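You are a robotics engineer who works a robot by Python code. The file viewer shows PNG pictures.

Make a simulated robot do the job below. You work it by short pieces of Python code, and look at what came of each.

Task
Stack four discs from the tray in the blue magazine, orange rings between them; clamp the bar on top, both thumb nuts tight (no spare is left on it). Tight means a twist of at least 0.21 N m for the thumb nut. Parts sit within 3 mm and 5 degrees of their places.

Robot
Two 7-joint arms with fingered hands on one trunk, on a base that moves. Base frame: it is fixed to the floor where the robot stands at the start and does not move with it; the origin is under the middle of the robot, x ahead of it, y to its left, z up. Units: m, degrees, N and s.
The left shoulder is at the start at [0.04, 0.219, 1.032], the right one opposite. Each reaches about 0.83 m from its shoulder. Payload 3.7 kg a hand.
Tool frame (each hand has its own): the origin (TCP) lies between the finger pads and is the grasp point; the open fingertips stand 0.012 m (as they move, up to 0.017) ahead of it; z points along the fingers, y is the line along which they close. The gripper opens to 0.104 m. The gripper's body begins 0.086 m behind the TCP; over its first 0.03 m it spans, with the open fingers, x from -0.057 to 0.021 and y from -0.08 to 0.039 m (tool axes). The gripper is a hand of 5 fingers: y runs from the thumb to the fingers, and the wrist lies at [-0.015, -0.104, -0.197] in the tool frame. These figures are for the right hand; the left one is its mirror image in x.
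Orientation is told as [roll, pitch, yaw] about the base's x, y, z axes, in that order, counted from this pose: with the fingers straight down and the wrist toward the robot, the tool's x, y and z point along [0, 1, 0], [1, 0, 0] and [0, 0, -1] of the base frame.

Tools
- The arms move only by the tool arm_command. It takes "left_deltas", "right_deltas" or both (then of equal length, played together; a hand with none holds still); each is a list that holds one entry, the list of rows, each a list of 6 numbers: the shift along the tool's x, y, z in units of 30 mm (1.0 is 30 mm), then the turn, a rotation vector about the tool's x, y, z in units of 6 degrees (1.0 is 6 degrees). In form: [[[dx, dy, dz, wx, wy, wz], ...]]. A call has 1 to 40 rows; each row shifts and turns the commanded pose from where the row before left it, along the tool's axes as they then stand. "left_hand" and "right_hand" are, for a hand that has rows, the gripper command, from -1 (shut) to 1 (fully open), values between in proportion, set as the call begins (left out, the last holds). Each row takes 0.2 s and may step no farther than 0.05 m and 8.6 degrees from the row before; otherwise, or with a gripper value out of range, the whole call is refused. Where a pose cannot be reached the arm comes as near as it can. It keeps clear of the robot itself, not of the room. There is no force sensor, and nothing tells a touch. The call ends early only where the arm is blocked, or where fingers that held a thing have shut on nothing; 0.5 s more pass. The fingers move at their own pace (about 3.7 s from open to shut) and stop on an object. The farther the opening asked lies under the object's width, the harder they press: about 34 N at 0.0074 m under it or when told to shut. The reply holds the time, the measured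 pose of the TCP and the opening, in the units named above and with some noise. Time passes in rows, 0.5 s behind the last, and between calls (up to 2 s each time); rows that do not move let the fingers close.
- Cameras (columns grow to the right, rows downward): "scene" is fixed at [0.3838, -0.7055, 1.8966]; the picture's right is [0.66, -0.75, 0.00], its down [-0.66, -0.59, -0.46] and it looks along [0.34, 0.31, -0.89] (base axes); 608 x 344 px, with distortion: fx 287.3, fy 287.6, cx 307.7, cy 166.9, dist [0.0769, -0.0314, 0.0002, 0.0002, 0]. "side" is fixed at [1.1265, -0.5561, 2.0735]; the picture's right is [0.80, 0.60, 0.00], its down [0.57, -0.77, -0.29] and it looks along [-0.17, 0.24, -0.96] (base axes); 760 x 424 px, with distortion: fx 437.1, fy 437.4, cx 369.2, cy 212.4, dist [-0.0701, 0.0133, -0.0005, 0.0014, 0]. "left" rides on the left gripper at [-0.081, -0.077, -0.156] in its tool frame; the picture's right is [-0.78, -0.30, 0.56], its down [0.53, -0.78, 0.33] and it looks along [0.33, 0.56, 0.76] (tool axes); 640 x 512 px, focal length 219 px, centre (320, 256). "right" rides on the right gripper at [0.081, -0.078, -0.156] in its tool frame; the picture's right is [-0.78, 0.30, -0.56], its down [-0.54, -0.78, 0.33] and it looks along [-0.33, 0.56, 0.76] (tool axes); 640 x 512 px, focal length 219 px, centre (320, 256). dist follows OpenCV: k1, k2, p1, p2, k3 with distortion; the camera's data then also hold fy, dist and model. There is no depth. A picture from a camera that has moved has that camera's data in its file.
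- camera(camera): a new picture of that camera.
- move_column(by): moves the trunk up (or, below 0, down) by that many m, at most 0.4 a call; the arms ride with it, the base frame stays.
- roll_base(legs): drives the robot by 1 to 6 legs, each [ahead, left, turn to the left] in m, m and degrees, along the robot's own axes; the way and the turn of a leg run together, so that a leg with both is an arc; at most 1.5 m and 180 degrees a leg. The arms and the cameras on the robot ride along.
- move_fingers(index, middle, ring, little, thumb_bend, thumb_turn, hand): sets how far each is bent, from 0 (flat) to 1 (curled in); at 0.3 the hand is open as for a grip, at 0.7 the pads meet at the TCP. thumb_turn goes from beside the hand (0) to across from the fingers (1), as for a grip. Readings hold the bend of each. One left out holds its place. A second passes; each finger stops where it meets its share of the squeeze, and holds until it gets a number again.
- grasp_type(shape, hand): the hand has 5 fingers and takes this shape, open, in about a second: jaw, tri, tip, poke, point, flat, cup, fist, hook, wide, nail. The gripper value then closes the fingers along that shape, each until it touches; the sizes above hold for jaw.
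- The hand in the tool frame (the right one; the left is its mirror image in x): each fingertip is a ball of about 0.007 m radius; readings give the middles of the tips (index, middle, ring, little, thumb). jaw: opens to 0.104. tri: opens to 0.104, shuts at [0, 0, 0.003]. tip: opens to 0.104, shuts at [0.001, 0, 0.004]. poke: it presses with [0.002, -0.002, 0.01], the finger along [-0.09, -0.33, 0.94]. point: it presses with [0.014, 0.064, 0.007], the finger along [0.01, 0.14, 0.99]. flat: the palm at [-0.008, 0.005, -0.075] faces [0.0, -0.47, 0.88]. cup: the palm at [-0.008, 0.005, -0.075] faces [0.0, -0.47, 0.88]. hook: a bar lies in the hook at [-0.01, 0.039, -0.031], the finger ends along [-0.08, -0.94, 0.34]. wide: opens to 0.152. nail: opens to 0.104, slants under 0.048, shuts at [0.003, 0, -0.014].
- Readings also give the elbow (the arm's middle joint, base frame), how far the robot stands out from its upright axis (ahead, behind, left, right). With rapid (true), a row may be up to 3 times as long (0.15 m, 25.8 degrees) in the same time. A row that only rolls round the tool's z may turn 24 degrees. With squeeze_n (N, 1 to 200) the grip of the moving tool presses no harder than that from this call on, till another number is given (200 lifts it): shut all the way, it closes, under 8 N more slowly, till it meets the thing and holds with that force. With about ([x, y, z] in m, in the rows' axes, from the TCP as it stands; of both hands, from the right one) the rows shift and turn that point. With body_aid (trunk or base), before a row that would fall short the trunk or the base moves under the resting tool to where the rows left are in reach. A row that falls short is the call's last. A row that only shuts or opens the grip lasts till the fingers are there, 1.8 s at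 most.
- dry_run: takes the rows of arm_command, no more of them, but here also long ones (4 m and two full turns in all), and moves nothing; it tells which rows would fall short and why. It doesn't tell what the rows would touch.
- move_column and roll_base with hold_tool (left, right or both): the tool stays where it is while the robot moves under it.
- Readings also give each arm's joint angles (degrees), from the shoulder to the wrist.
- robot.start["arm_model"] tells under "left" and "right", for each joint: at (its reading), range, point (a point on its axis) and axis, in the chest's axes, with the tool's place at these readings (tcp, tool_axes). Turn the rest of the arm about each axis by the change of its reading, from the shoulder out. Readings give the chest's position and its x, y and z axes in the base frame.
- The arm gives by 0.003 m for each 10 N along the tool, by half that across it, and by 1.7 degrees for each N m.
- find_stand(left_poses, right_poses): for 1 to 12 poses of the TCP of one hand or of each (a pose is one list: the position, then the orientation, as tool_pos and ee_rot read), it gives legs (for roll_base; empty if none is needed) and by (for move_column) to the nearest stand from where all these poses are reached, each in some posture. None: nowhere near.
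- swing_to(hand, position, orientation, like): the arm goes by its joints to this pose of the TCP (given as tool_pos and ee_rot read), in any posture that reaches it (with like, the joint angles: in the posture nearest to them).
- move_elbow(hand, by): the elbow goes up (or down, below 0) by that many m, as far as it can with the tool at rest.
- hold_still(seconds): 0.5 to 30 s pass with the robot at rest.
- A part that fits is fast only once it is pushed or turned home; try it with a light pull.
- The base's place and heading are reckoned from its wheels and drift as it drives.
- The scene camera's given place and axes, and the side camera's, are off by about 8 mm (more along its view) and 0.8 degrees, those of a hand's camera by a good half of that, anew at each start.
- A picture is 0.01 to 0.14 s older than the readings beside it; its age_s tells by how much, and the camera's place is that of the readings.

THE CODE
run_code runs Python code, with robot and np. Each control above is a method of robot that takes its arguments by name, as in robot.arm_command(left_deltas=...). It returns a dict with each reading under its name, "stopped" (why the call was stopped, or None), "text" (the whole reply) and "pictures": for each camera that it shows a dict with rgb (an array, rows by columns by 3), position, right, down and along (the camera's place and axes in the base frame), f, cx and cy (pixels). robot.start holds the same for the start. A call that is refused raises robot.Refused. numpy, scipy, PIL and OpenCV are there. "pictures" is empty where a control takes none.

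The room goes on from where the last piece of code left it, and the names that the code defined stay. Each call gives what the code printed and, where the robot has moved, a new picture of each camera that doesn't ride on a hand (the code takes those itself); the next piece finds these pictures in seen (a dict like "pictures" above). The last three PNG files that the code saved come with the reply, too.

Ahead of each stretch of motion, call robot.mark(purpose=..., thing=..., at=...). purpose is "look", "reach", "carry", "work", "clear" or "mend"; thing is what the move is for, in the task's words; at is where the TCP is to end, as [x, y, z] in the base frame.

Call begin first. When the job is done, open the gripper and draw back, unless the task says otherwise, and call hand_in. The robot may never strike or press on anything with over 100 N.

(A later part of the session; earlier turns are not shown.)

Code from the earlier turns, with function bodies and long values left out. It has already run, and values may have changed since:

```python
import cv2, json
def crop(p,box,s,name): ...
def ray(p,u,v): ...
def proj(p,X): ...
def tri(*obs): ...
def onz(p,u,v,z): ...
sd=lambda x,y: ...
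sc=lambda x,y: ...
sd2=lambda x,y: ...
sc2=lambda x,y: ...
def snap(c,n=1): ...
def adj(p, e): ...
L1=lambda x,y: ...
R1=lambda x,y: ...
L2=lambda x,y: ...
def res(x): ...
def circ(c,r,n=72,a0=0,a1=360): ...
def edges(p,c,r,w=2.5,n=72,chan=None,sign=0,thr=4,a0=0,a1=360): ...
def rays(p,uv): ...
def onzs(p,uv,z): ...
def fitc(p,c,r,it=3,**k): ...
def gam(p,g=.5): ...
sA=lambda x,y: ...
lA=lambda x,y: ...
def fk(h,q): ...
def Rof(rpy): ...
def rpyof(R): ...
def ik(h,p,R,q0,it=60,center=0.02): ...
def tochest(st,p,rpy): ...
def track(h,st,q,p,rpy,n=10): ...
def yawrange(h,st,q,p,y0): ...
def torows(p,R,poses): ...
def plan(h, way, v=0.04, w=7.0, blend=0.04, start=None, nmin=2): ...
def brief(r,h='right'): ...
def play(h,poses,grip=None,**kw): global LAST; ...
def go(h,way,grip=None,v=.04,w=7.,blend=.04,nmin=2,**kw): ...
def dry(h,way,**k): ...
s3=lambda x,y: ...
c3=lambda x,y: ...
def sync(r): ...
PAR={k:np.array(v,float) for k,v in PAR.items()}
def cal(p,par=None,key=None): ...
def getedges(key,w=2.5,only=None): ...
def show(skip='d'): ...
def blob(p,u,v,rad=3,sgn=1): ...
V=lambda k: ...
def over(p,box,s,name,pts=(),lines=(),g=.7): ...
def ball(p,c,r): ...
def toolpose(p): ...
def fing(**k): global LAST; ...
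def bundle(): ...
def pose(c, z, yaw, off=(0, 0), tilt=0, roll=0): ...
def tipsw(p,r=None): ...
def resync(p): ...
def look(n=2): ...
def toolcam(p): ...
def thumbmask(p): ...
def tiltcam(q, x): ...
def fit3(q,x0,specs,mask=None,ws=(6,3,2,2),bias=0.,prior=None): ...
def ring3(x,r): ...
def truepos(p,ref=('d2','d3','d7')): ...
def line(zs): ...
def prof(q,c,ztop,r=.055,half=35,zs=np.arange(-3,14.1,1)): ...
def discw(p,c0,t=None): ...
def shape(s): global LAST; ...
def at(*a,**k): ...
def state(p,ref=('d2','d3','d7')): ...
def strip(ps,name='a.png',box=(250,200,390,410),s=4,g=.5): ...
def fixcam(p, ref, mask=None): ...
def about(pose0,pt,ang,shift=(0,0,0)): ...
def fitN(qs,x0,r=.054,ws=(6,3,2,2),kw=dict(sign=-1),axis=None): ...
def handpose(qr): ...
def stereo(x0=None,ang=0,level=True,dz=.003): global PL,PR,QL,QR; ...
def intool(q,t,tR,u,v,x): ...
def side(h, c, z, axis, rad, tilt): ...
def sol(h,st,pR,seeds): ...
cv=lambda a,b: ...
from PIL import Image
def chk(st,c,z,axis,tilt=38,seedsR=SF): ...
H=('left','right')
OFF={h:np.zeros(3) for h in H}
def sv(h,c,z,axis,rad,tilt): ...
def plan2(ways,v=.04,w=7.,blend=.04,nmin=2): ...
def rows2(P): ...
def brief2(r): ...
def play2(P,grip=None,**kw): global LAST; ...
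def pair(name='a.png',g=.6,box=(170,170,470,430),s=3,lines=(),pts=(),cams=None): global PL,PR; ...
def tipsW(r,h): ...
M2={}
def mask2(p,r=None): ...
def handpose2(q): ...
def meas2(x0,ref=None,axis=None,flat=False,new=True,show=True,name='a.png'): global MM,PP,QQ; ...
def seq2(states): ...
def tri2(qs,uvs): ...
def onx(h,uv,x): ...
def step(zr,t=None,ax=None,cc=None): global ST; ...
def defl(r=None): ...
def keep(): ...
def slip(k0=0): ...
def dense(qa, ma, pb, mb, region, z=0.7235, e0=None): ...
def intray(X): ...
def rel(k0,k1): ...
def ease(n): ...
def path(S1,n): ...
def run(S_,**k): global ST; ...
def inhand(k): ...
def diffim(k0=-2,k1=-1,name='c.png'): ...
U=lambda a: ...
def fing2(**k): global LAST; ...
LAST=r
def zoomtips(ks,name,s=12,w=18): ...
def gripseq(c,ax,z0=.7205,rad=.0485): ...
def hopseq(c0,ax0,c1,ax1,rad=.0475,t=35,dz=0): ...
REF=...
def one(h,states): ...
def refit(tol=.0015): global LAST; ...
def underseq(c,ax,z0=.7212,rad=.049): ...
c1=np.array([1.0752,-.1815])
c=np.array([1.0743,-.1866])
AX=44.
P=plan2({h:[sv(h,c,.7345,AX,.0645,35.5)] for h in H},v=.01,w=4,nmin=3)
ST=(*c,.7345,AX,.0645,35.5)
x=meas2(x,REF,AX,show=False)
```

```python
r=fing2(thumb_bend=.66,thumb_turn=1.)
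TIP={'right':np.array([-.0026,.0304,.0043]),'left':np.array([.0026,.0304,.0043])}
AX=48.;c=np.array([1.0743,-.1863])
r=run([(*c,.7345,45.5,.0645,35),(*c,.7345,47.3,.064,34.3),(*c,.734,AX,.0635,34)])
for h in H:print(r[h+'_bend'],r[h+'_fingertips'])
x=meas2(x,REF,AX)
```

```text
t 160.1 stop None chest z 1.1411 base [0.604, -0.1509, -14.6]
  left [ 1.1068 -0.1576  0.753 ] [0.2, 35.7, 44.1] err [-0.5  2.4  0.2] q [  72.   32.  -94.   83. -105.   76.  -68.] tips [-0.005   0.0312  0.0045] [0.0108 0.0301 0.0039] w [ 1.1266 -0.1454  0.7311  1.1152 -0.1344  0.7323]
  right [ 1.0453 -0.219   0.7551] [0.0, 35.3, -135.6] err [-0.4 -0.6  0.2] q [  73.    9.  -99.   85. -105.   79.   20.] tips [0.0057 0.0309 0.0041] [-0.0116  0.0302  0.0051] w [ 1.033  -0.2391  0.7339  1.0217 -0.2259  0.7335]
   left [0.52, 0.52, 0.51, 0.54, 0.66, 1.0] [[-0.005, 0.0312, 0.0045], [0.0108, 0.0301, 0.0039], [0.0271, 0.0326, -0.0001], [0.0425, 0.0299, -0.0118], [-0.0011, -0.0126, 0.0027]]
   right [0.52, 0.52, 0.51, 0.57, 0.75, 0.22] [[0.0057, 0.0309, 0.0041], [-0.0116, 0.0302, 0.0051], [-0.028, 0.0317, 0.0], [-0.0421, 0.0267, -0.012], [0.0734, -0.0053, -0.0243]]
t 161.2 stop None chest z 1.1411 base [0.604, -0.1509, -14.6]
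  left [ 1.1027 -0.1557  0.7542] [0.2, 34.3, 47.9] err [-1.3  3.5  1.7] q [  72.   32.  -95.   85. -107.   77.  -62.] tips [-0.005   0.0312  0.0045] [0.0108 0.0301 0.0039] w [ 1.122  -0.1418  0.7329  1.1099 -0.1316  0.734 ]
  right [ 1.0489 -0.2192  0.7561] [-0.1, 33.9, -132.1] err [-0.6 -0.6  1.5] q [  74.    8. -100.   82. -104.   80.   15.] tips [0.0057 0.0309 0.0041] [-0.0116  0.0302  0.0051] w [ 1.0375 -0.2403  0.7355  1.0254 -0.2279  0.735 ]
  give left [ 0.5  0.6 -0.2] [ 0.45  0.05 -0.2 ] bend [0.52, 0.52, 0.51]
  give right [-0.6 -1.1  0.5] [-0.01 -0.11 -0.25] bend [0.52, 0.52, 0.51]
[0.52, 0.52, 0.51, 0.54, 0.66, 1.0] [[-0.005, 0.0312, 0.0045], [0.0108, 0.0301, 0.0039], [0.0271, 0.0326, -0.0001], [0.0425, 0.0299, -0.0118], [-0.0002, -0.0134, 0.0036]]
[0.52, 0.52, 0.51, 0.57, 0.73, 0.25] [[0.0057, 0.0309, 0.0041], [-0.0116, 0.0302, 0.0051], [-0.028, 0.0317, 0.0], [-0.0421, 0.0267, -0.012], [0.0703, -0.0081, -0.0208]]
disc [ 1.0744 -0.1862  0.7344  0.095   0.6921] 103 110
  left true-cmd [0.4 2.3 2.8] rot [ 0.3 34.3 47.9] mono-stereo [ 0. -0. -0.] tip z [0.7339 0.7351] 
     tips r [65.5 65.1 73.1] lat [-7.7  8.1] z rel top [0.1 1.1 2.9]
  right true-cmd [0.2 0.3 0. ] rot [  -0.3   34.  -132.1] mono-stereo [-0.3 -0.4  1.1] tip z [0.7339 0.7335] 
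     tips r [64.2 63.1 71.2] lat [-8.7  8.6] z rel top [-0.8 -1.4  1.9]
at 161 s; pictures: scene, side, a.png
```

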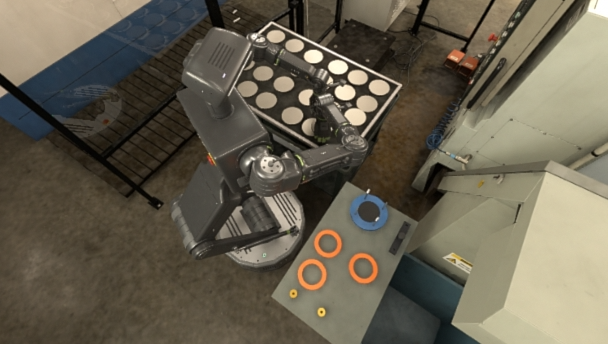

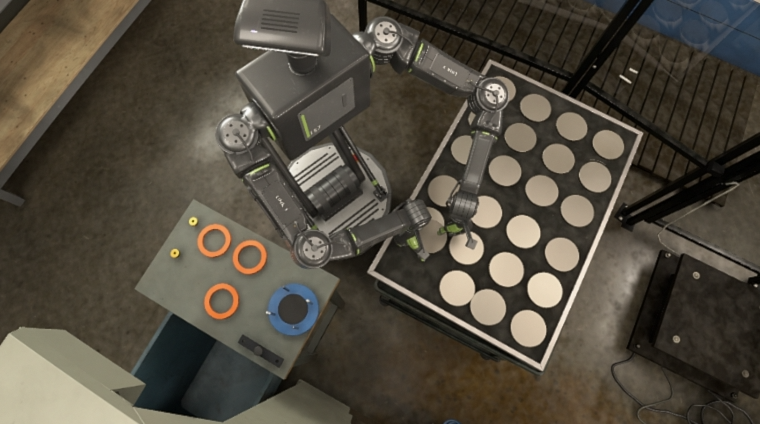

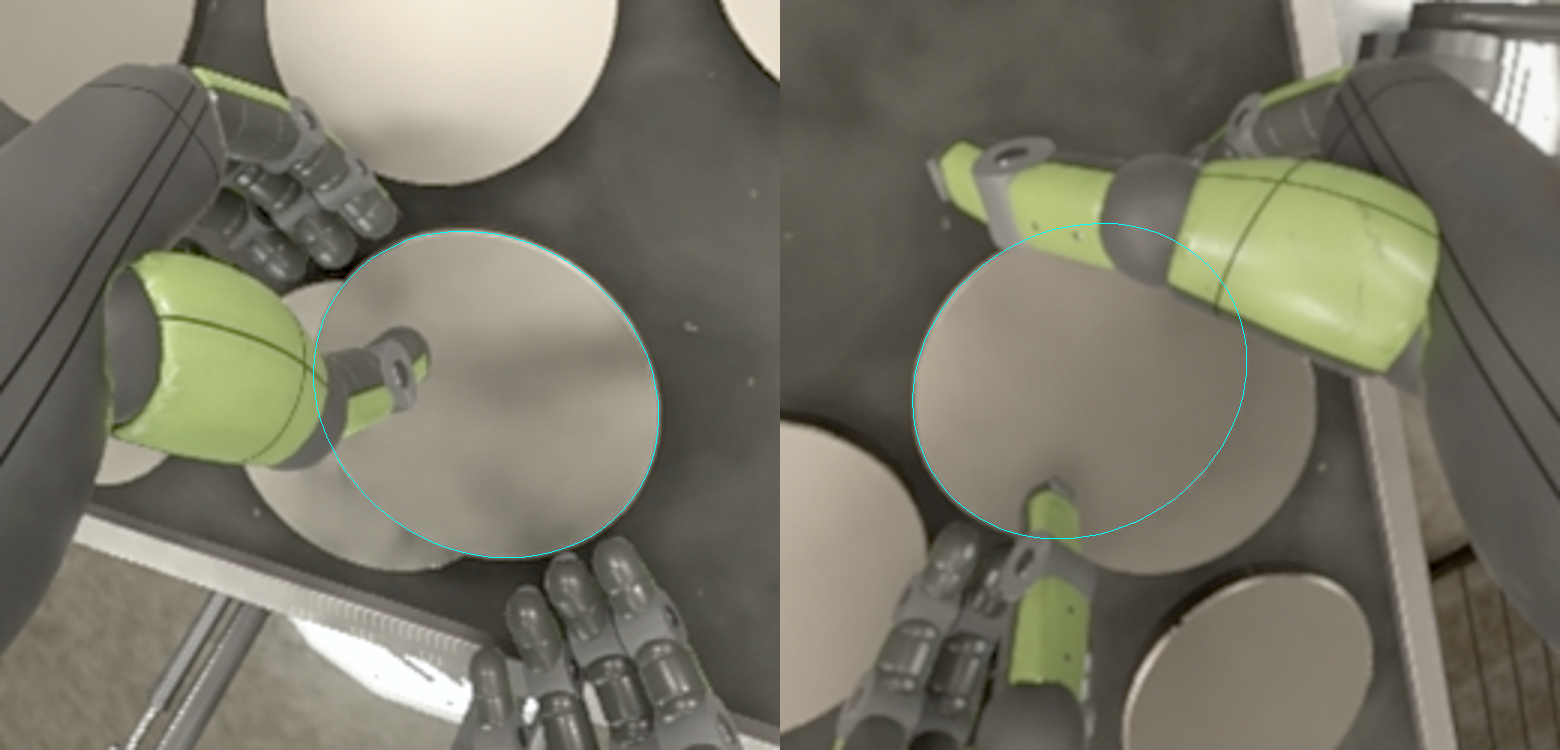

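```python
for i in range(2):
    r=fing(thumb_bend=.66,thumb_turn=1.)
    if abs(r['right_fingertips'][4][0])<.003 and abs(r['right_fingertips'][4][1]+.013)<.003:break
def dirv(a):return np.array([np.cos(np.radians(a)),np.sin(np.radians(a))])
if abs(r['right_fingertips'][4][0])<.003:
    c=np.array([1.0739,-.1868]);u=dirv(AX)
    robot.mark(purpose='reach',thing='first disc, under its overhanging edge',at=[float(v) for v in sv('right',c,.721,AX,.046,34)[:3]])
    S_=[(*(c+u*s),z,AX,rd,t) for z,rd,t,s in[(.728,.0625,33.5,0),(.723,.0612,33,0),(.7212,.059,33,0),(.721,.056,33.3,0),(.721,.052,33.6,.001),(.7215,.0485,33.8,.0025),(.722,.046,34,.0035)]]
    r=run(S_);c=np.array(ST[:2]);x=meas2(np.r_[x[:2],.737],REF,AX);keep();inhand(-1)
```

```text
t 162.2 stop None pos [1.0489, -0.2191, 0.7561] rot [-0.2, 34.2, -132.3] err mm [-0.6 -0.5  1.5] w 0.0635 q [73.8, 7.7, -99.5, 82.6, -104.0, 79.4, 15.3] chest z 1.1411
 bend [0.52, 0.52, 0.51, 0.57, 0.73, 0.27] tips [[0.0057, 0.0309, 0.0041], [-0.0116, 0.0302, 0.0051], [-0.028, 0.0317, 0.0], [-0.0421, 0.0267, -0.012], [0.0693, -0.0087, -0.0194]]
t 163.5 stop None pos [1.0489, -0.2192, 0.7561] rot [-0.2, 34.2, -132.3] err mm [-0.6 -0.6  1.5] w 0.0487 q [73.8, 7.7, -99.5, 82.6, -104.0, 79.4, 15.3] chest z 1.1411
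 bend [0.52, 0.52, 0.51, 0.57, 0.66, 0.62] tips [[0.0057, 0.0309, 0.0041], [-0.0116, 0.0302, 0.0051], [-0.028, 0.0317, 0.0], [-0.0432, 0.0262, -0.0124], [0.0514, -0.0129, -0.0071]]
at 163 s; pictures: scene, side
```

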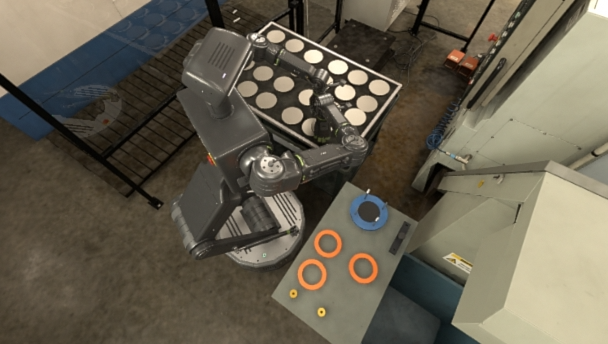

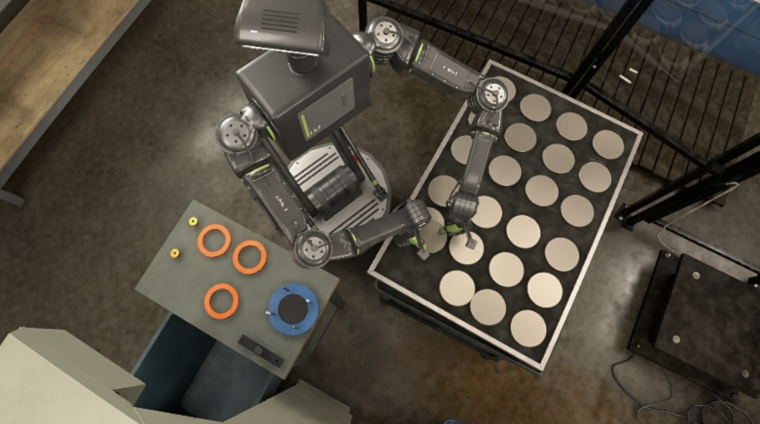

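```python
r=robot.hold_still(seconds=.8);LAST=r;print(r['right_bend'],r['right_fingertips'][4])
def wedge1():
    global c,x
    c=np.array([1.0739,-.1868]);u=dirv(AX)
    robot.mark(purpose='reach',thing='first disc, under its overhanging edge',at=[float(v) for v in sv('right',c,.721,AX,.046,34)[:3]])
    S_=[(*(c+u*s),z,AX,rd,t) for z,rd,t,s in[(.728,.0625,33.5,0),(.723,.0612,33,0),(.7212,.059,33,0),(.721,.056,33.3,0),(.721,.052,33.6,.001),(.7215,.0485,33.8,.0025),(.722,.046,34,.0035)]]
    r=run(S_);c=np.array(ST[:2]);x=meas2(np.r_[x[:2],.737],REF,AX);keep();inhand(-1)
if abs(r['right_fingertips'][4][0])<.004:wedge1()
```

```text
[0.52, 0.52, 0.51, 0.57, 0.66, 1.0] [0.0039, -0.0135, 0.0034]
t 166.1 stop None chest z 1.1428 base [0.6041, -0.1509, -14.6]
  left [ 1.0975 -0.1631  0.7406] [0.3, 33.2, 48.5] err [3.3 7.  0.1] q [  71.   30.  -96.   85. -109.   76.  -59.] tips [-0.0061  0.0284  0.0031] [0.0107 0.0299 0.0033] w [ 1.1167 -0.1506  0.7224  1.1049 -0.1386  0.7215]
  right [ 1.0614 -0.2077  0.7418] [-0.2, 33.3, -132.2] err [-1.7 -4.2 -0.8] q [  72.    4. -100.   76. -104.   79.   13.] tips [0.0064 0.0275 0.0041] [-0.0102  0.024   0.0029] w [ 1.0522 -0.2273  0.7233  1.0414 -0.2145  0.7262]
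  give left [ 6.   0.3 -1.2] [ 0.56 -1.13  0.35] bend [0.54, 0.53, 0.5]
  give right [-4.8 -1.4 -1.2] [-0.01  0.61 -0.34] bend [0.54, 0.58, 0.51]
disc [ 1.0741 -0.1874  0.7392 -5.2815  1.7955] 83 84
  left true-cmd [4.7 6.  1.8] rot [ 0.4 33.1 48.5] mono-stereo [0.1 0.  0.1] tip z [0.7241 0.7232] 
     tips r [57.9 59.  68.2] lat [-8.3  8.5] z rel top [-10.4 -10.5  -9.3]
  right true-cmd [-1.4 -3.7 -1.8] rot [  -0.2   33.3 -132.2] mono-stereo [-0.1 -0.2  0.7] tip z [0.7222 0.7252] 
     tips r [43.1 40.6 53.8] lat [-9.6  6.9] z rel top [-21.2 -17.4 -20.5]
  in left [  3.  -26.8  21.1] 2.5 [0.0282, 0.0339, 0.0007] [-0.0002, -0.0134, 0.0036]
  in right [ -4.1 -18.3  13.8] -2.4 [-0.0263, 0.0331, 0.0005] [-0.0013, -0.0135, 0.003]
at 166 s; pictures: scene, side, a.png
```

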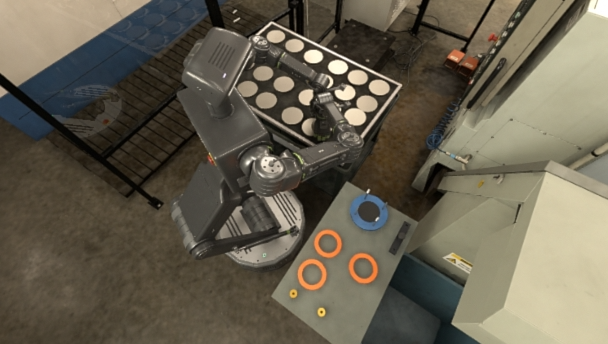

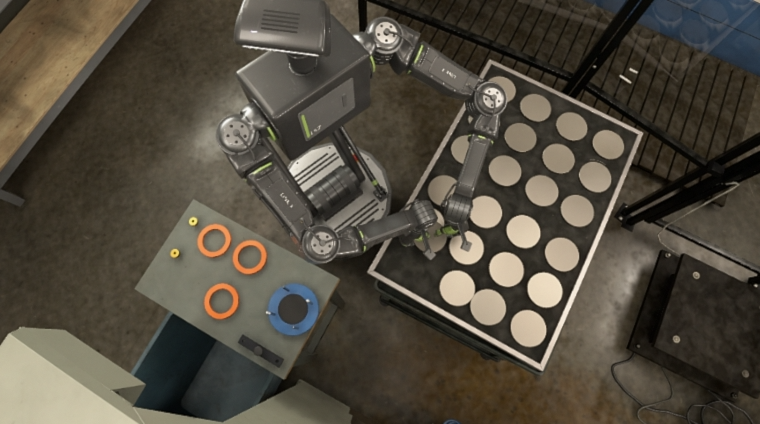

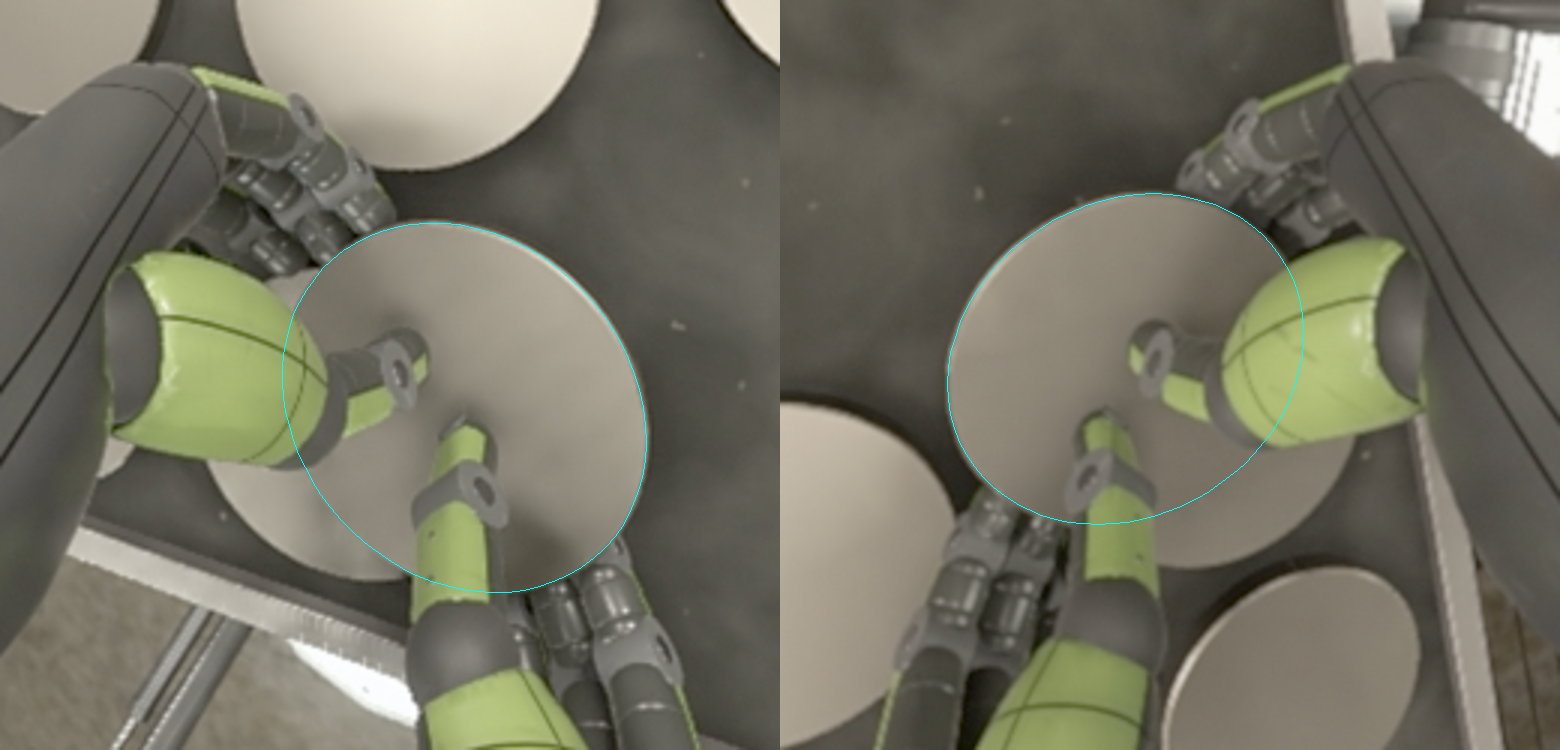

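```python
u=dirv(AX);c1=c-u*.006
robot.mark(purpose='mend',thing='first disc, fingers straightened to a steep V',at=[float(v) for v in sv('right',c1,.75,AX,.05,39)[:3]])
r=run([(*c,.7217,AX,.050,33.7),(*(c-u*.002),.7215,AX,.055,33.5),(*(c-u*.005),.7215,AX,.060,33.5),(*c1,.723,AX,.0635,34),(*c1,.733,AX,.0645,35.5),(*c1,.748,AX,.060,37.5),(*c1,.757,AX,.052,39),(*c1,.759,AX,.049,39.5)]);c=c1
r=fing2(index=.3,middle=.3,ring=.3,little=.33,thumb_bend=.725)
x=meas2(np.r_[x[:2],.734],REF,AX,show=False)
pair('a.png',g=.5,box=(220,200,470,512),s=3,cams=[QQ[h] for h in H],pts=[tipsW(LAST,h) for h in H],lines=[ring3(x,.054)])
```

```text
t 168.2 stop None chest z 1.1429 base [0.6041, -0.1509, -14.6]
  left [ 1.0916 -0.1682  0.7806] [0.2, 39.5, 48.2] err [-2.   2.6  1. ] q [  73.   34.  -92.   88. -102.   78.  -62.] tips [-0.0063  0.0299  0.0034] [0.01   0.0297 0.0048] w [ 1.1102 -0.1568  0.7589  1.0974 -0.1467  0.758 ]
  right [ 1.0562 -0.2117  0.7828] [-0.1, 39.2, -132.1] err [0.5 0.  1.1] q [  75.   10.  -97.   88. -105.   78.   17.] tips [0.0057 0.0309 0.0043] [-0.0111  0.031   0.0032] w [ 1.0462 -0.2313  0.7599  1.0332 -0.2206  0.7607]
  give left [ 0.1  0.7 -0.7] [ 0.37 -0.24  0.35] bend [0.52, 0.52, 0.51]
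  give right [-0.1 -0.1  0.8] [-0.06  0.15 -0.3 ] bend [0.52, 0.52, 0.51]
t 170.8 stop None chest z 1.1417 base [0.604, -0.1509, -14.6]
  left [ 1.0918 -0.1681  0.7804] [0.2, 39.5, 48.2] err [-1.8  2.7  0.8] q [  73.   34.  -92.   87. -102.   78.  -62.] tips [-0.0053  0.0582  0.0037] [0.0112 0.0589 0.0037] w [ 1.1241 -0.1399  0.7405  1.1122 -0.1285  0.7401]
  right [ 1.0565 -0.212   0.7827] [-0.1, 39.1, -132.1] err [ 0.8 -0.3  1. ] q [  75.   10.  -97.   88. -105.   78.   17.] tips [0.0055 0.0573 0.003 ] [-0.0111  0.0589  0.0036] w [ 1.032  -0.2473  0.7442  1.0191 -0.2368  0.7428]
   left [0.31, 0.3, 0.3, 0.33, 0.75, 1.0] [[-0.0053, 0.0582, 0.0037], [0.0112, 0.0589, 0.0037], [0.0276, 0.0601, 0.0006], [0.0432, 0.055, -0.0182], [0.0002, -0.0034, 0.0016]]
   right [0.33, 0.3, 0.3, 0.38, 0.74, 1.0] [[0.0055, 0.0573, 0.003], [-0.0111, 0.0589, 0.0036], [-0.0284, 0.0596, -0.0006], [-0.0421, 0.0517, -0.0163], [0.0002, -0.0029, 0.0018]]
disc [ 1.0718 -0.1886  0.7341  0.0398  0.7236] 119 120
  left true-cmd [-0.   1.8  1.8] rot [ 0.2 39.4 48.3] mono-stereo [ 0.  -0.1 -0.1] tip z [0.7415 0.7411] 
     tips r [72.2 72.7 79.1] lat [-8.   8.5] z rel top [8.1 7.6 9.1]
  right true-cmd [ 0.4  0.5 -0. ] rot [  -0.1   39.2 -132.1] mono-stereo [-0.1 -0.   0.2] tip z [0.7431 0.7416] 
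     tips r [70.4 71.1 78. ] lat [-8.8  7.8] z rel top [8.5 6.9 9.5]
at 171 s; pictures: scene, side, a.png
```

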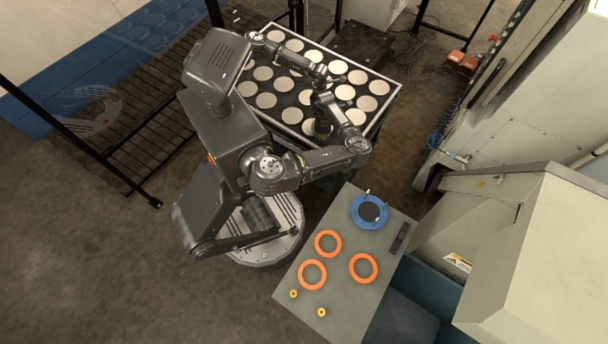

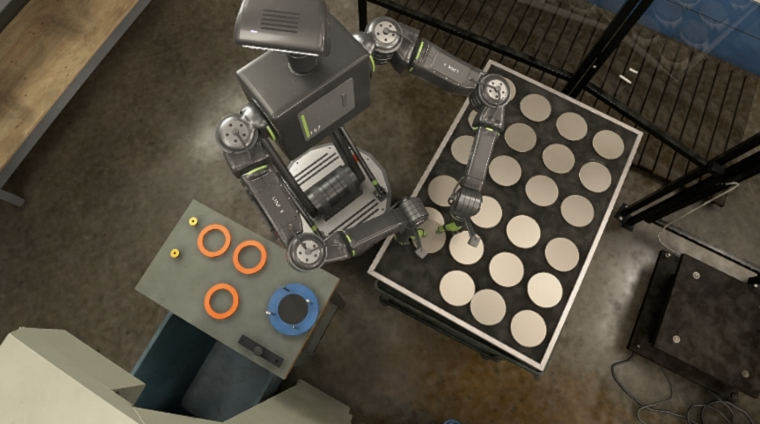

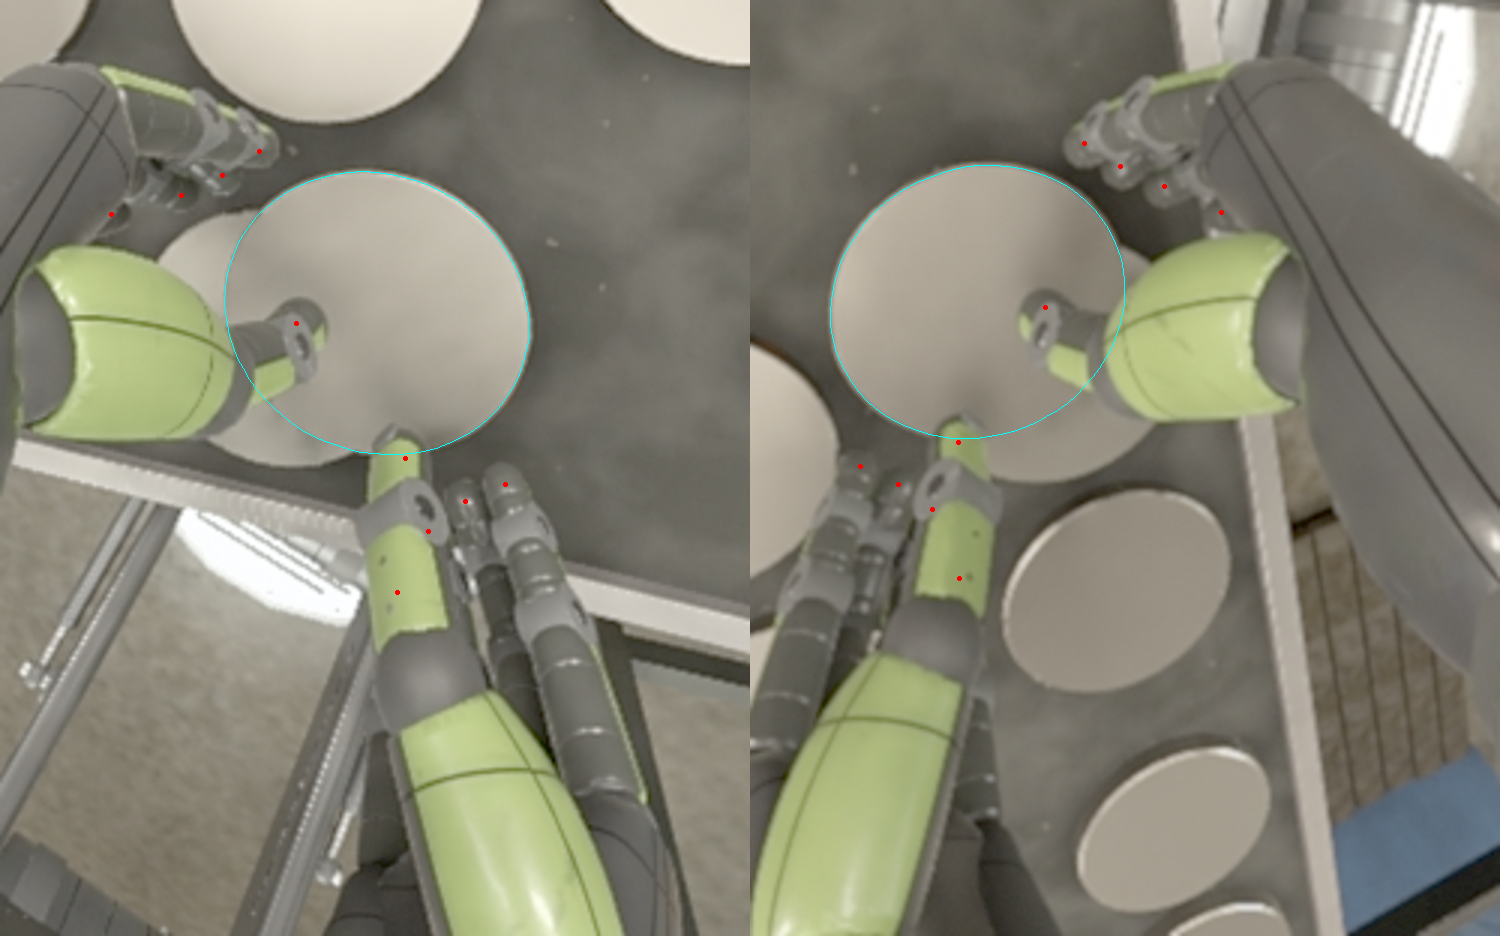

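```python
t,tR=handpose2(QQ['right'])
U=lambda a:np.array([a[0]%750,a[1]])/3+[200,200]-.5
for n,a,b in[('dip hole',(541,527),(1099,124)),('pip hole',(576,614),(1138,104))]:
    X,e=tri2([QQ['left'],QQ['right']],[U(a),U(b)]);print(n,tR.T@(X-t),e)
TIP={'right':np.array([-.0028,.0584,.0035]),'left':np.array([.0028,.0586,.0036])}
poly=np.array([(0,485),(120,485),(330,329),(392,327),(420,345),(442,368),(438,386),(420,402),(385,418),(412,452),(448,444),(466,462),(460,490),(425,504),(400,522),(310,524),(300,600),(265,768),(0,768)])/1.5
for h in H:
    m=np.zeros((512,640),np.uint8);pp=poly if h=='left' else np.c_[641-poly[:,0],poly[:,1]-3]
    cv2.fillPoly(m,[pp.round().astype(np.int32)],1);M2[h]=cv2.dilate(m,np.ones((5,5),np.uint8))
# own-hand outlines, read off the last picture
PL_=np.array([(0,85),(50,60),(110,62),(215,90),(270,125),(282,155),(268,172),(235,196),(185,218),(150,250),(200,275),(238,322),(275,305),(305,294),(330,320),(320,375),(262,405),(215,437),(100,445),(10,442)])/3+[200,200]
PR_=np.array([(750,175),(540,58),(470,60),(385,78),(325,120),(310,150),(328,168),(362,192),(412,210),(470,238),(420,255),(355,310),(325,305),(295,285),(266,310),(278,358),(340,395),(400,424),(550,422)])/3+[200,200]
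for h,pp,rest in(('left',PL_,[(203,400),(177,512),(0,512),(0,323),(80,323)]),('right',PR_,[(395,345),(440,400),(466,512),(640,512),(640,310),(530,310)])):
    m=np.zeros((512,640),np.uint8);cv2.fillPoly(m,[np.vstack([pp,rest]).round().astype(np.int32)],1);M2[h]=cv2.dilate(m,np.ones((5,5),np.uint8))
Image.fromarray(np.hstack([np.where(mask2(PP[h])[...,None]>0,gam(PP[h],.6)*np.array([1,.7,.7]),gam(PP[h],.6)).astype(np.uint8) for h in H])).save('b.png')
```

```text
dip hole [ 0.0157  0.037  -0.0122] [array([14.7, -5.8]), array([10.6, 11.7])]
pip hole [ 0.0175  0.0324 -0.0356] [array([14.7, -6.3]), array([10.9, 11.7])]
at 171 s; pictures: b.png
```

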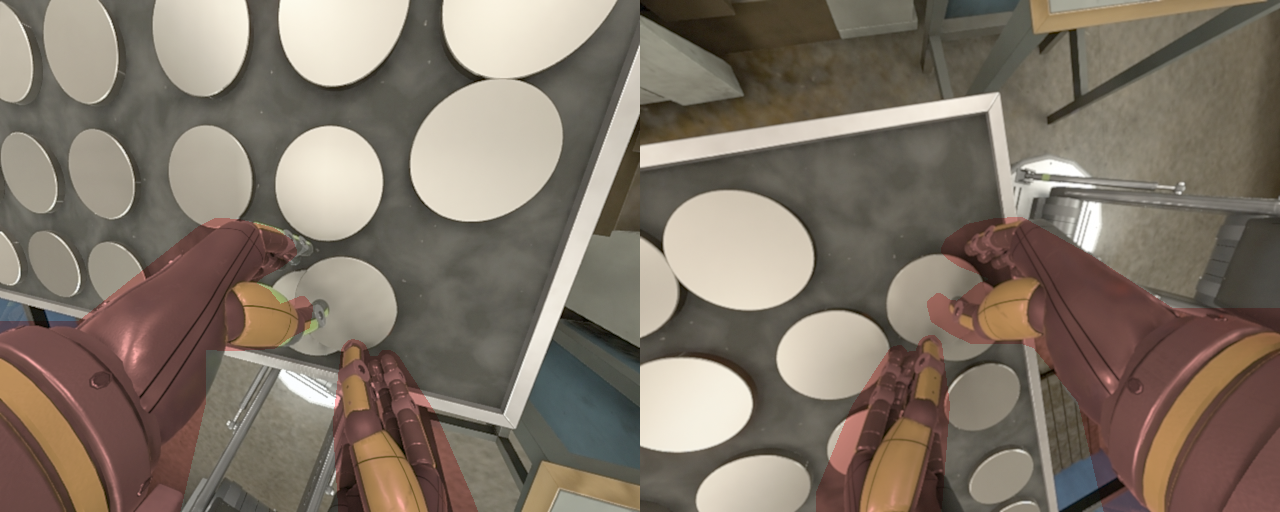

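```python
U=lambda a:np.array([a[0]%750,a[1]])/3+[220,200]-.5
for n,a,b in[('dip hole',(541,527),(1099,124)),('pip hole',(576,614),(1138,104))]:
    X,e=tri2([QQ['left'],QQ['right']],[U(a),U(b)]);print(n,tR.T@(X-t),e)
for h,pp,rest in(('left',PL_+[20,0],[(203,400),(177,512),(0,512),(0,323),(80,323)]),('right',PR_+[20,0],[(415,345),(440,400),(466,512),(640,512),(640,310),(530,310)])):
    m=np.zeros((512,640),np.uint8);cv2.fillPoly(m,[np.vstack([pp,rest]).round().astype(np.int32)],1);M2[h]=cv2.dilate(m,np.ones((5,5),np.uint8))
c=np.array([1.0712,-.1892]);AX=42.
def steepseq(c,ax,z0=.7215,rad=.0515,ax0=None):
    L=[(.014,.069,38.8),(.006,.065,38),(.0015,.062,37.2),(0,.059,37),(0,.056,37.3),(.0002,(rad+.056)/2,37.7),(.0004,rad,38)]
    return [(*c,z0+dz,ax if ax0 is None else ax+(ax0-ax)*max(0,.6-.4*i),rd,t) for i,(dz,rd,t) in enumerate(L)]
S_=steepseq(c,AX,ax0=48.)
d=robot.dry_run(**rows2(seq2(S_+[(*c,.722,AX,.044,38.5)])))['text'];print(d)
if d.startswith('every'):
    robot.mark(purpose='reach',thing='first disc, under its overhanging edge',at=[float(v) for v in sv('right',c,.721,AX,.058,37)[:3]])
    r=run(S_);x=meas2(np.r_[x[:2],.735],REF,AX,show=False);keep();inhand(-1)
def show2(name='a.png'):pair(name,g=.5,box=(220,180,460,440),s=3,cams=[QQ[h] for h in H],lines=[ring3(x,.054)])
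show2()
```

```text
dip hole [ 0.0126  0.0532 -0.0146] [array([-0.7,  0.5]), array([-0.7, -0.5])]
pip hole [ 0.0151  0.0459 -0.039 ] [array([-0.5,  0.4]), array([-0.5, -0.3])]
every row is in reach
left fingertips at the last pose, as now bent (base frame): [[1.109, -0.165, 0.722], [1.098, -0.152, 0.72], [1.089, -0.138, 0.723], [1.084, -0.122, 0.74], [1.069, -0.193, 0.761]]
right fingertips at the last pose, as now bent (base frame): [[1.045, -0.225, 0.724], [1.033, -0.213, 0.722], [1.019, -0.202, 0.725], [1.008, -0.194, 0.743], [1.076, -0.189, 0.763]]
t 172.7 stop None chest z 1.1417 base [0.604, -0.1509, -14.6]
  left [ 1.0825 -0.1819  0.7606] [-0.1, 36.7, 42.3] err [3.3 5.7 1.9] q [  72.   30.  -94.   86. -105.   77.  -64.] tips [-0.0069  0.058   0.0029] [0.0112 0.0589 0.0037] w [ 1.1203 -0.1569  0.7236  1.1083 -0.1433  0.7224]
  right [ 1.0641 -0.1999  0.7602] [-0.4, 36.8, -138.4] err [-3.8 -3.2 -0.4] q [  73.    5.  -98.   80. -105.   78.   21.] tips [0.0062 0.058  0.0042] [-0.011   0.0604  0.0044] w [ 1.0354 -0.2337  0.7221  1.0225 -0.222   0.7206]
  give left [ 5.7  0.1 -0.4] [ 0.37 -1.43  0.32] bend [0.3, 0.3, 0.3]
  give right [-4.8 -0.1 -0.9] [ 0.24  1.1  -0.36] bend [0.3, 0.3, 0.3]
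disc [ 1.0717 -0.1886  0.7334 -0.9915  0.9606] 91 92
  left true-cmd [4.8 5.3 3.2] rot [ 0.1 36.7 42.2] mono-stereo [-0.2 -0.1 -0.9] tip z [0.7249 0.7238] 
     tips r [59.1 59.  65.8] lat [-10.2   7.9] z rel top [-7.1 -8.2 -6.3]
  right true-cmd [-3.3 -2.7 -0.9] rot [  -0.4   36.8 -138.4] mono-stereo [ 0.   0.2 -0.6] tip z [0.7216 0.7201] 
     tips r [57.  58.5 65.5] lat [-9.1  8.2] z rel top [-13.2 -14.7 -10.2]
  in left [ 3.5  6.4 30.8] 0.2 [0.0276, 0.0601, 0.0006] [0.0002, -0.0034, 0.0016]
  in right [-3.2  5.7 28.6] -0.4 [-0.0284, 0.0596, -0.0006] [0.0002, -0.0029, 0.0018]
at 173 s; pictures: scene, side, a.png
```

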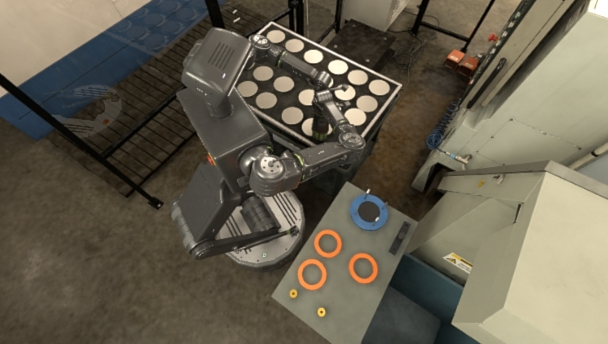

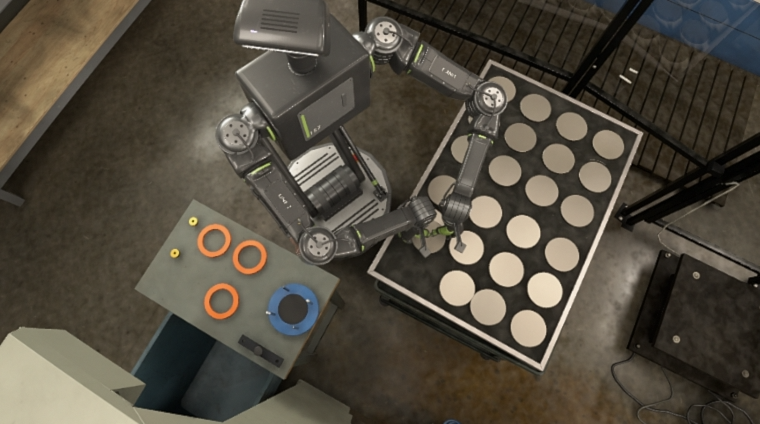

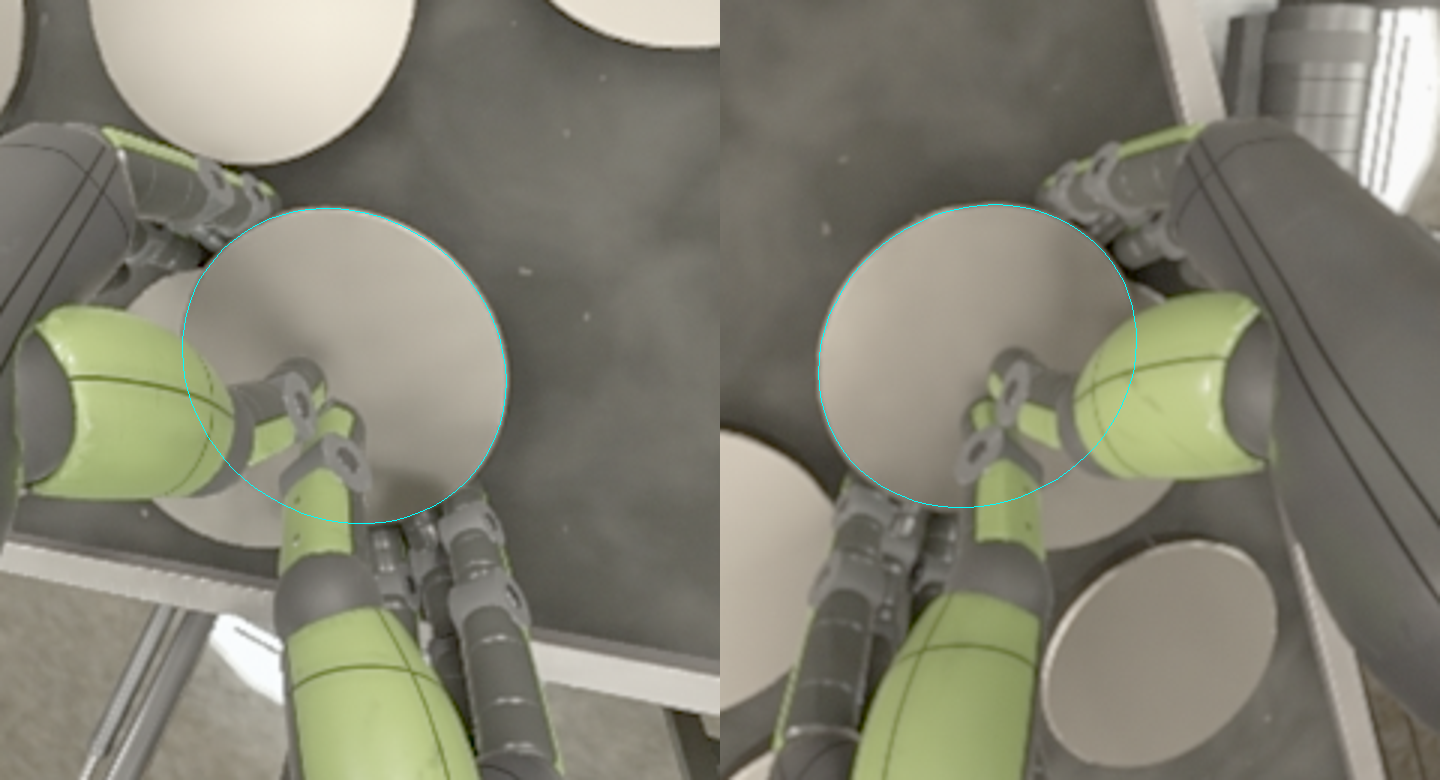

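```python
OFF['left'][2]=-.0038
robot.mark(purpose='carry',thing='first disc',at=[float(v) for v in sv('right',PAR['mag'],.74,9,.058,37)[:3]])
r=run([(*c,z,AX,rd,t) for z,rd,t in[(.7215,.0515,38),(.7215,.0505,38.1),(.7228,.0498,38.2),(.726,.0498,38.2),(.730,.0498,38.2),(.732,.0498,38.2)]])
x=meas2(np.r_[x[:2],.742],REF,AX,show=False);keep();inhand(-1);show2()
```

```text
t 174.4 stop None chest z 1.1426 base [0.604, -0.1509, -14.6]
  left [ 1.0812 -0.1812  0.7658] [0.2, 37.1, 42.4] err [ 3.2  7.5 -1.5] q [  73.   30.  -93.   87. -105.   77.  -64.] tips [-0.005   0.064   0.0012] [0.0128 0.0654 0.0012] w [ 1.1217 -0.151   0.7262  1.1106 -0.137   0.7254]
  right [ 1.0662 -0.1988  0.7697] [-0.3, 36.9, -138.3] err [-2.9 -3.2 -1.2] q [  74.    5.  -97.   80. -104.   79.   21.] tips [0.0068 0.0567 0.004 ] [-0.0114  0.0578  0.0043] w [ 1.0387 -0.2324  0.7324  1.026  -0.2193  0.7316]
  give left [ 5.2  1.3 -2.7] [ 0.36 -1.3   0.38] bend [0.26, 0.27, 0.3]
  give right [-4.9 -0.7 -1.2] [ 0.16  1.04 -0.45] bend [0.32, 0.31, 0.3]
disc [ 1.0735 -0.1854  0.734  -0.6178  1.7886] 97 97
  left true-cmd [4.4 6.2 1.1] rot [ 0.2 36.9 42.4] mono-stereo [-0.  -0.1 -0.3] tip z [0.7289 0.7281] 
     tips r [59.8 61.  62.1] lat [-8.4  9.4] z rel top [-3.2 -4.2 -0.3]
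  right true-cmd [-2.9 -2.5 -1.9] rot [  -0.3   36.9 -138.3] mono-stereo [-0.1  0.2 -0.4] tip z [0.7316 0.7308] 
     tips r [57.9 57.9 66.4] lat [-11.1   7.1] z rel top [-3.9 -5.  -2.5]
  in left [ 3.7 13.8 32.6] -0.6 [0.028, 0.0605, -0.0003] [-0.0017, -0.003, 0.0013]
  in right [-4.4  9.8 36.4] 0.5 [-0.0284, 0.0596, -0.0006] [0.0003, -0.0032, 0.0013]
at 175 s; pictures: scene, side, a.png
```

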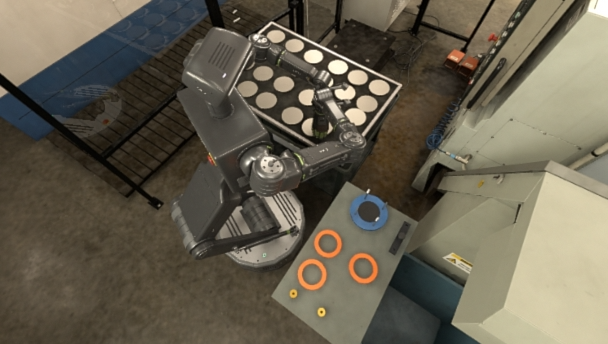

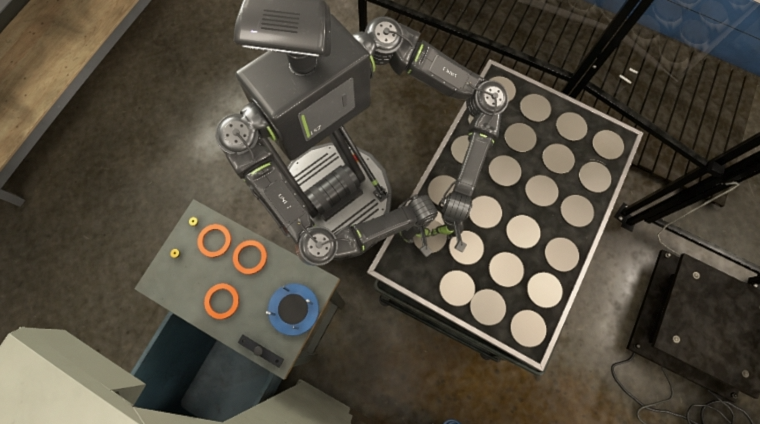

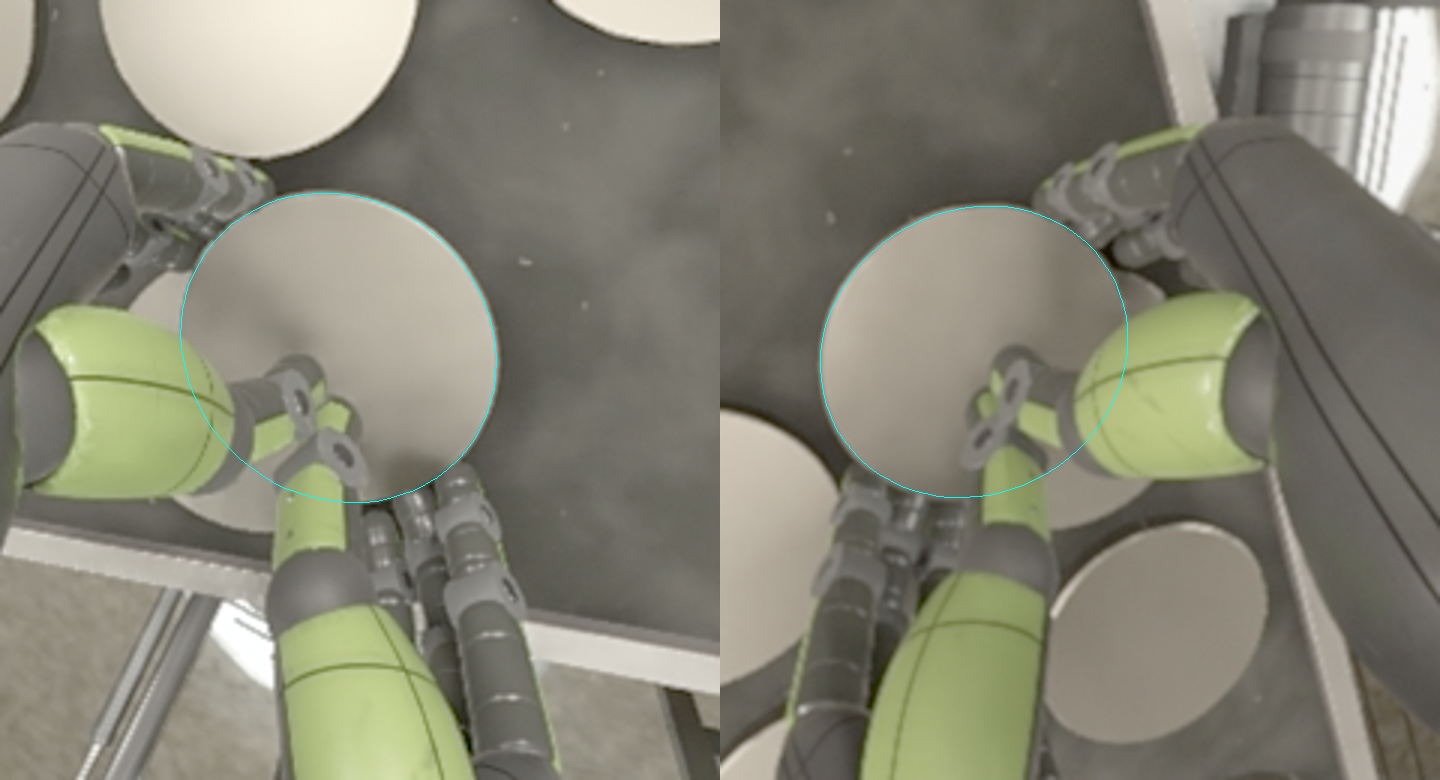

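```python
c=np.array([1.0730,-.1858])
robot.mark(purpose='mend',thing='first disc, a narrow groove of thumb and fingers for its rim',at=[float(v) for v in sv('right',c,.738,AX,.08,35)[:3]])
r=run([(*c,.732,AX,.055,38),(*c,.732,AX,.063,37.5),(*c,.735,AX,.073,36),(*c,.736,AX,.079,35)],squeeze_n=200)
r=fing2(index=.495,middle=.495,ring=.48,little=.50,thumb_bend=.745)
r=robot.hold_still(seconds=.5);LAST=r
for h in H:print(r[h+'_bend'],r[h+'_fingertips'])
x=meas2(np.r_[c,.734],REF,AX,show=False)
pair('a.png',g=.5,box=(220,200,470,512),s=3,cams=[QQ[h] for h in H],pts=[tipsW(LAST,h) for h in H],lines=[ring3(x,.054),ring3(np.r_[PAR['d3'],.7243,0,0],.054)])
```

```text
t 175.9 stop None chest z 1.1426 base [0.604, -0.1509, -14.6]
  left [ 1.098  -0.1649  0.7692] [-0.3, 34.9, 41.8] err [-1.9  2.3  0.4] q [  74.   32.  -94.   86. -105.   78.  -66.] tips [-0.0091  0.0497  0.0052] [0.0115 0.0592 0.0043] w [ 1.1323 -0.1465  0.7365  1.1247 -0.1256  0.7318]
  right [ 1.0494 -0.2102  0.7726] [-0.2, 35.1, -138.2] err [-1.3  0.2  0.2] q [  75.    7.  -98.   84. -104.   81.   23.] tips [0.0056 0.0586 0.0032] [-0.0114  0.0578  0.0043] w [ 1.0188 -0.2451  0.7363  1.0084 -0.2316  0.7359]
  give left [-0.   0.3 -0.2] [ 0.02 -0.2   0.13] bend [0.35, 0.3, 0.3]
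  give right [-0.5 -0.8  0.1] [ 0.02 -0.19 -0.28] bend [0.31, 0.31, 0.3]
t 178.2 stop None chest z 1.1426 base [0.604, -0.1509, -14.6]
  left [ 1.0982 -0.165   0.7689] [-0.3, 34.9, 41.8] err [-1.7  2.2  0.1] q [  74.   32.  -94.   86. -106.   78.  -66.] tips [-0.0058  0.0347  0.0037] [0.011  0.0348 0.004 ] w [ 1.1217 -0.1518  0.746   1.1104 -0.1393  0.7457]
  right [ 1.0494 -0.21    0.7726] [-0.2, 35.1, -138.2] err [-1.3  0.4  0.2] q [  75.    7.  -98.   84. -104.   81.   23.] tips [0.0062 0.0349 0.0037] [-0.0106  0.0354  0.0044] w [ 1.0338 -0.2322  0.7495  1.0226 -0.2197  0.7487]
   left [0.49, 0.49, 0.48, 0.5, 0.77, 1.0] [[-0.0058, 0.0347, 0.0037], [0.011, 0.0348, 0.004], [0.0275, 0.0371, -0.0003], [0.0438, 0.0352, -0.0115], [-0.0023, -0.0003, 0.0019]]
   right [0.48, 0.49, 0.48, 0.48, 0.76, 1.0] [[0.0062, 0.0349, 0.0037], [-0.0106, 0.0354, 0.0044], [-0.0274, 0.0356, 0.0005], [-0.0433, 0.0379, -0.0128], [0.0023, -0.0008, 0.0017]]
[0.49, 0.49, 0.48, 0.5, 0.77, 1.0] [[-0.0058, 0.0347, 0.0037], [0.011, 0.0348, 0.004], [0.0275, 0.0371, -0.0003], [0.0438, 0.0352, -0.0115], [-0.0023, -0.0003, 0.0019]]
[0.49, 0.49, 0.48, 0.5, 0.76, 1.0] [[0.0062, 0.0349, 0.0037], [-0.0106, 0.0354, 0.0044], [-0.0274, 0.0356, 0.0005], [-0.0416, 0.0358, -0.012], [0.0023, -0.0008, 0.0017]]
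disc [ 1.0722 -0.1878  0.7339 -0.2536  0.4521] 122 135
  left true-cmd [-0.1  1.1  2.2] rot [-0.3 35.  41.8] mono-stereo [-0.2 -0.3 -0.9] tip z [0.7481 0.7477] 
     tips r [61.8 61.8 70.1] lat [-8.3  8.5] z rel top [14.8 14.4 16.5]
  right true-cmd [-0.3  0.4  0.1] rot [  -0.2   35.  -138.2] mono-stereo [-0.3 -0.1  0.8] tip z [0.7494 0.7486] 
     tips r [58.2 58.3 65.3] lat [-8.   8.8] z rel top [15.  14.2 17.3]
at 179 s; pictures: scene, side, a.png
```

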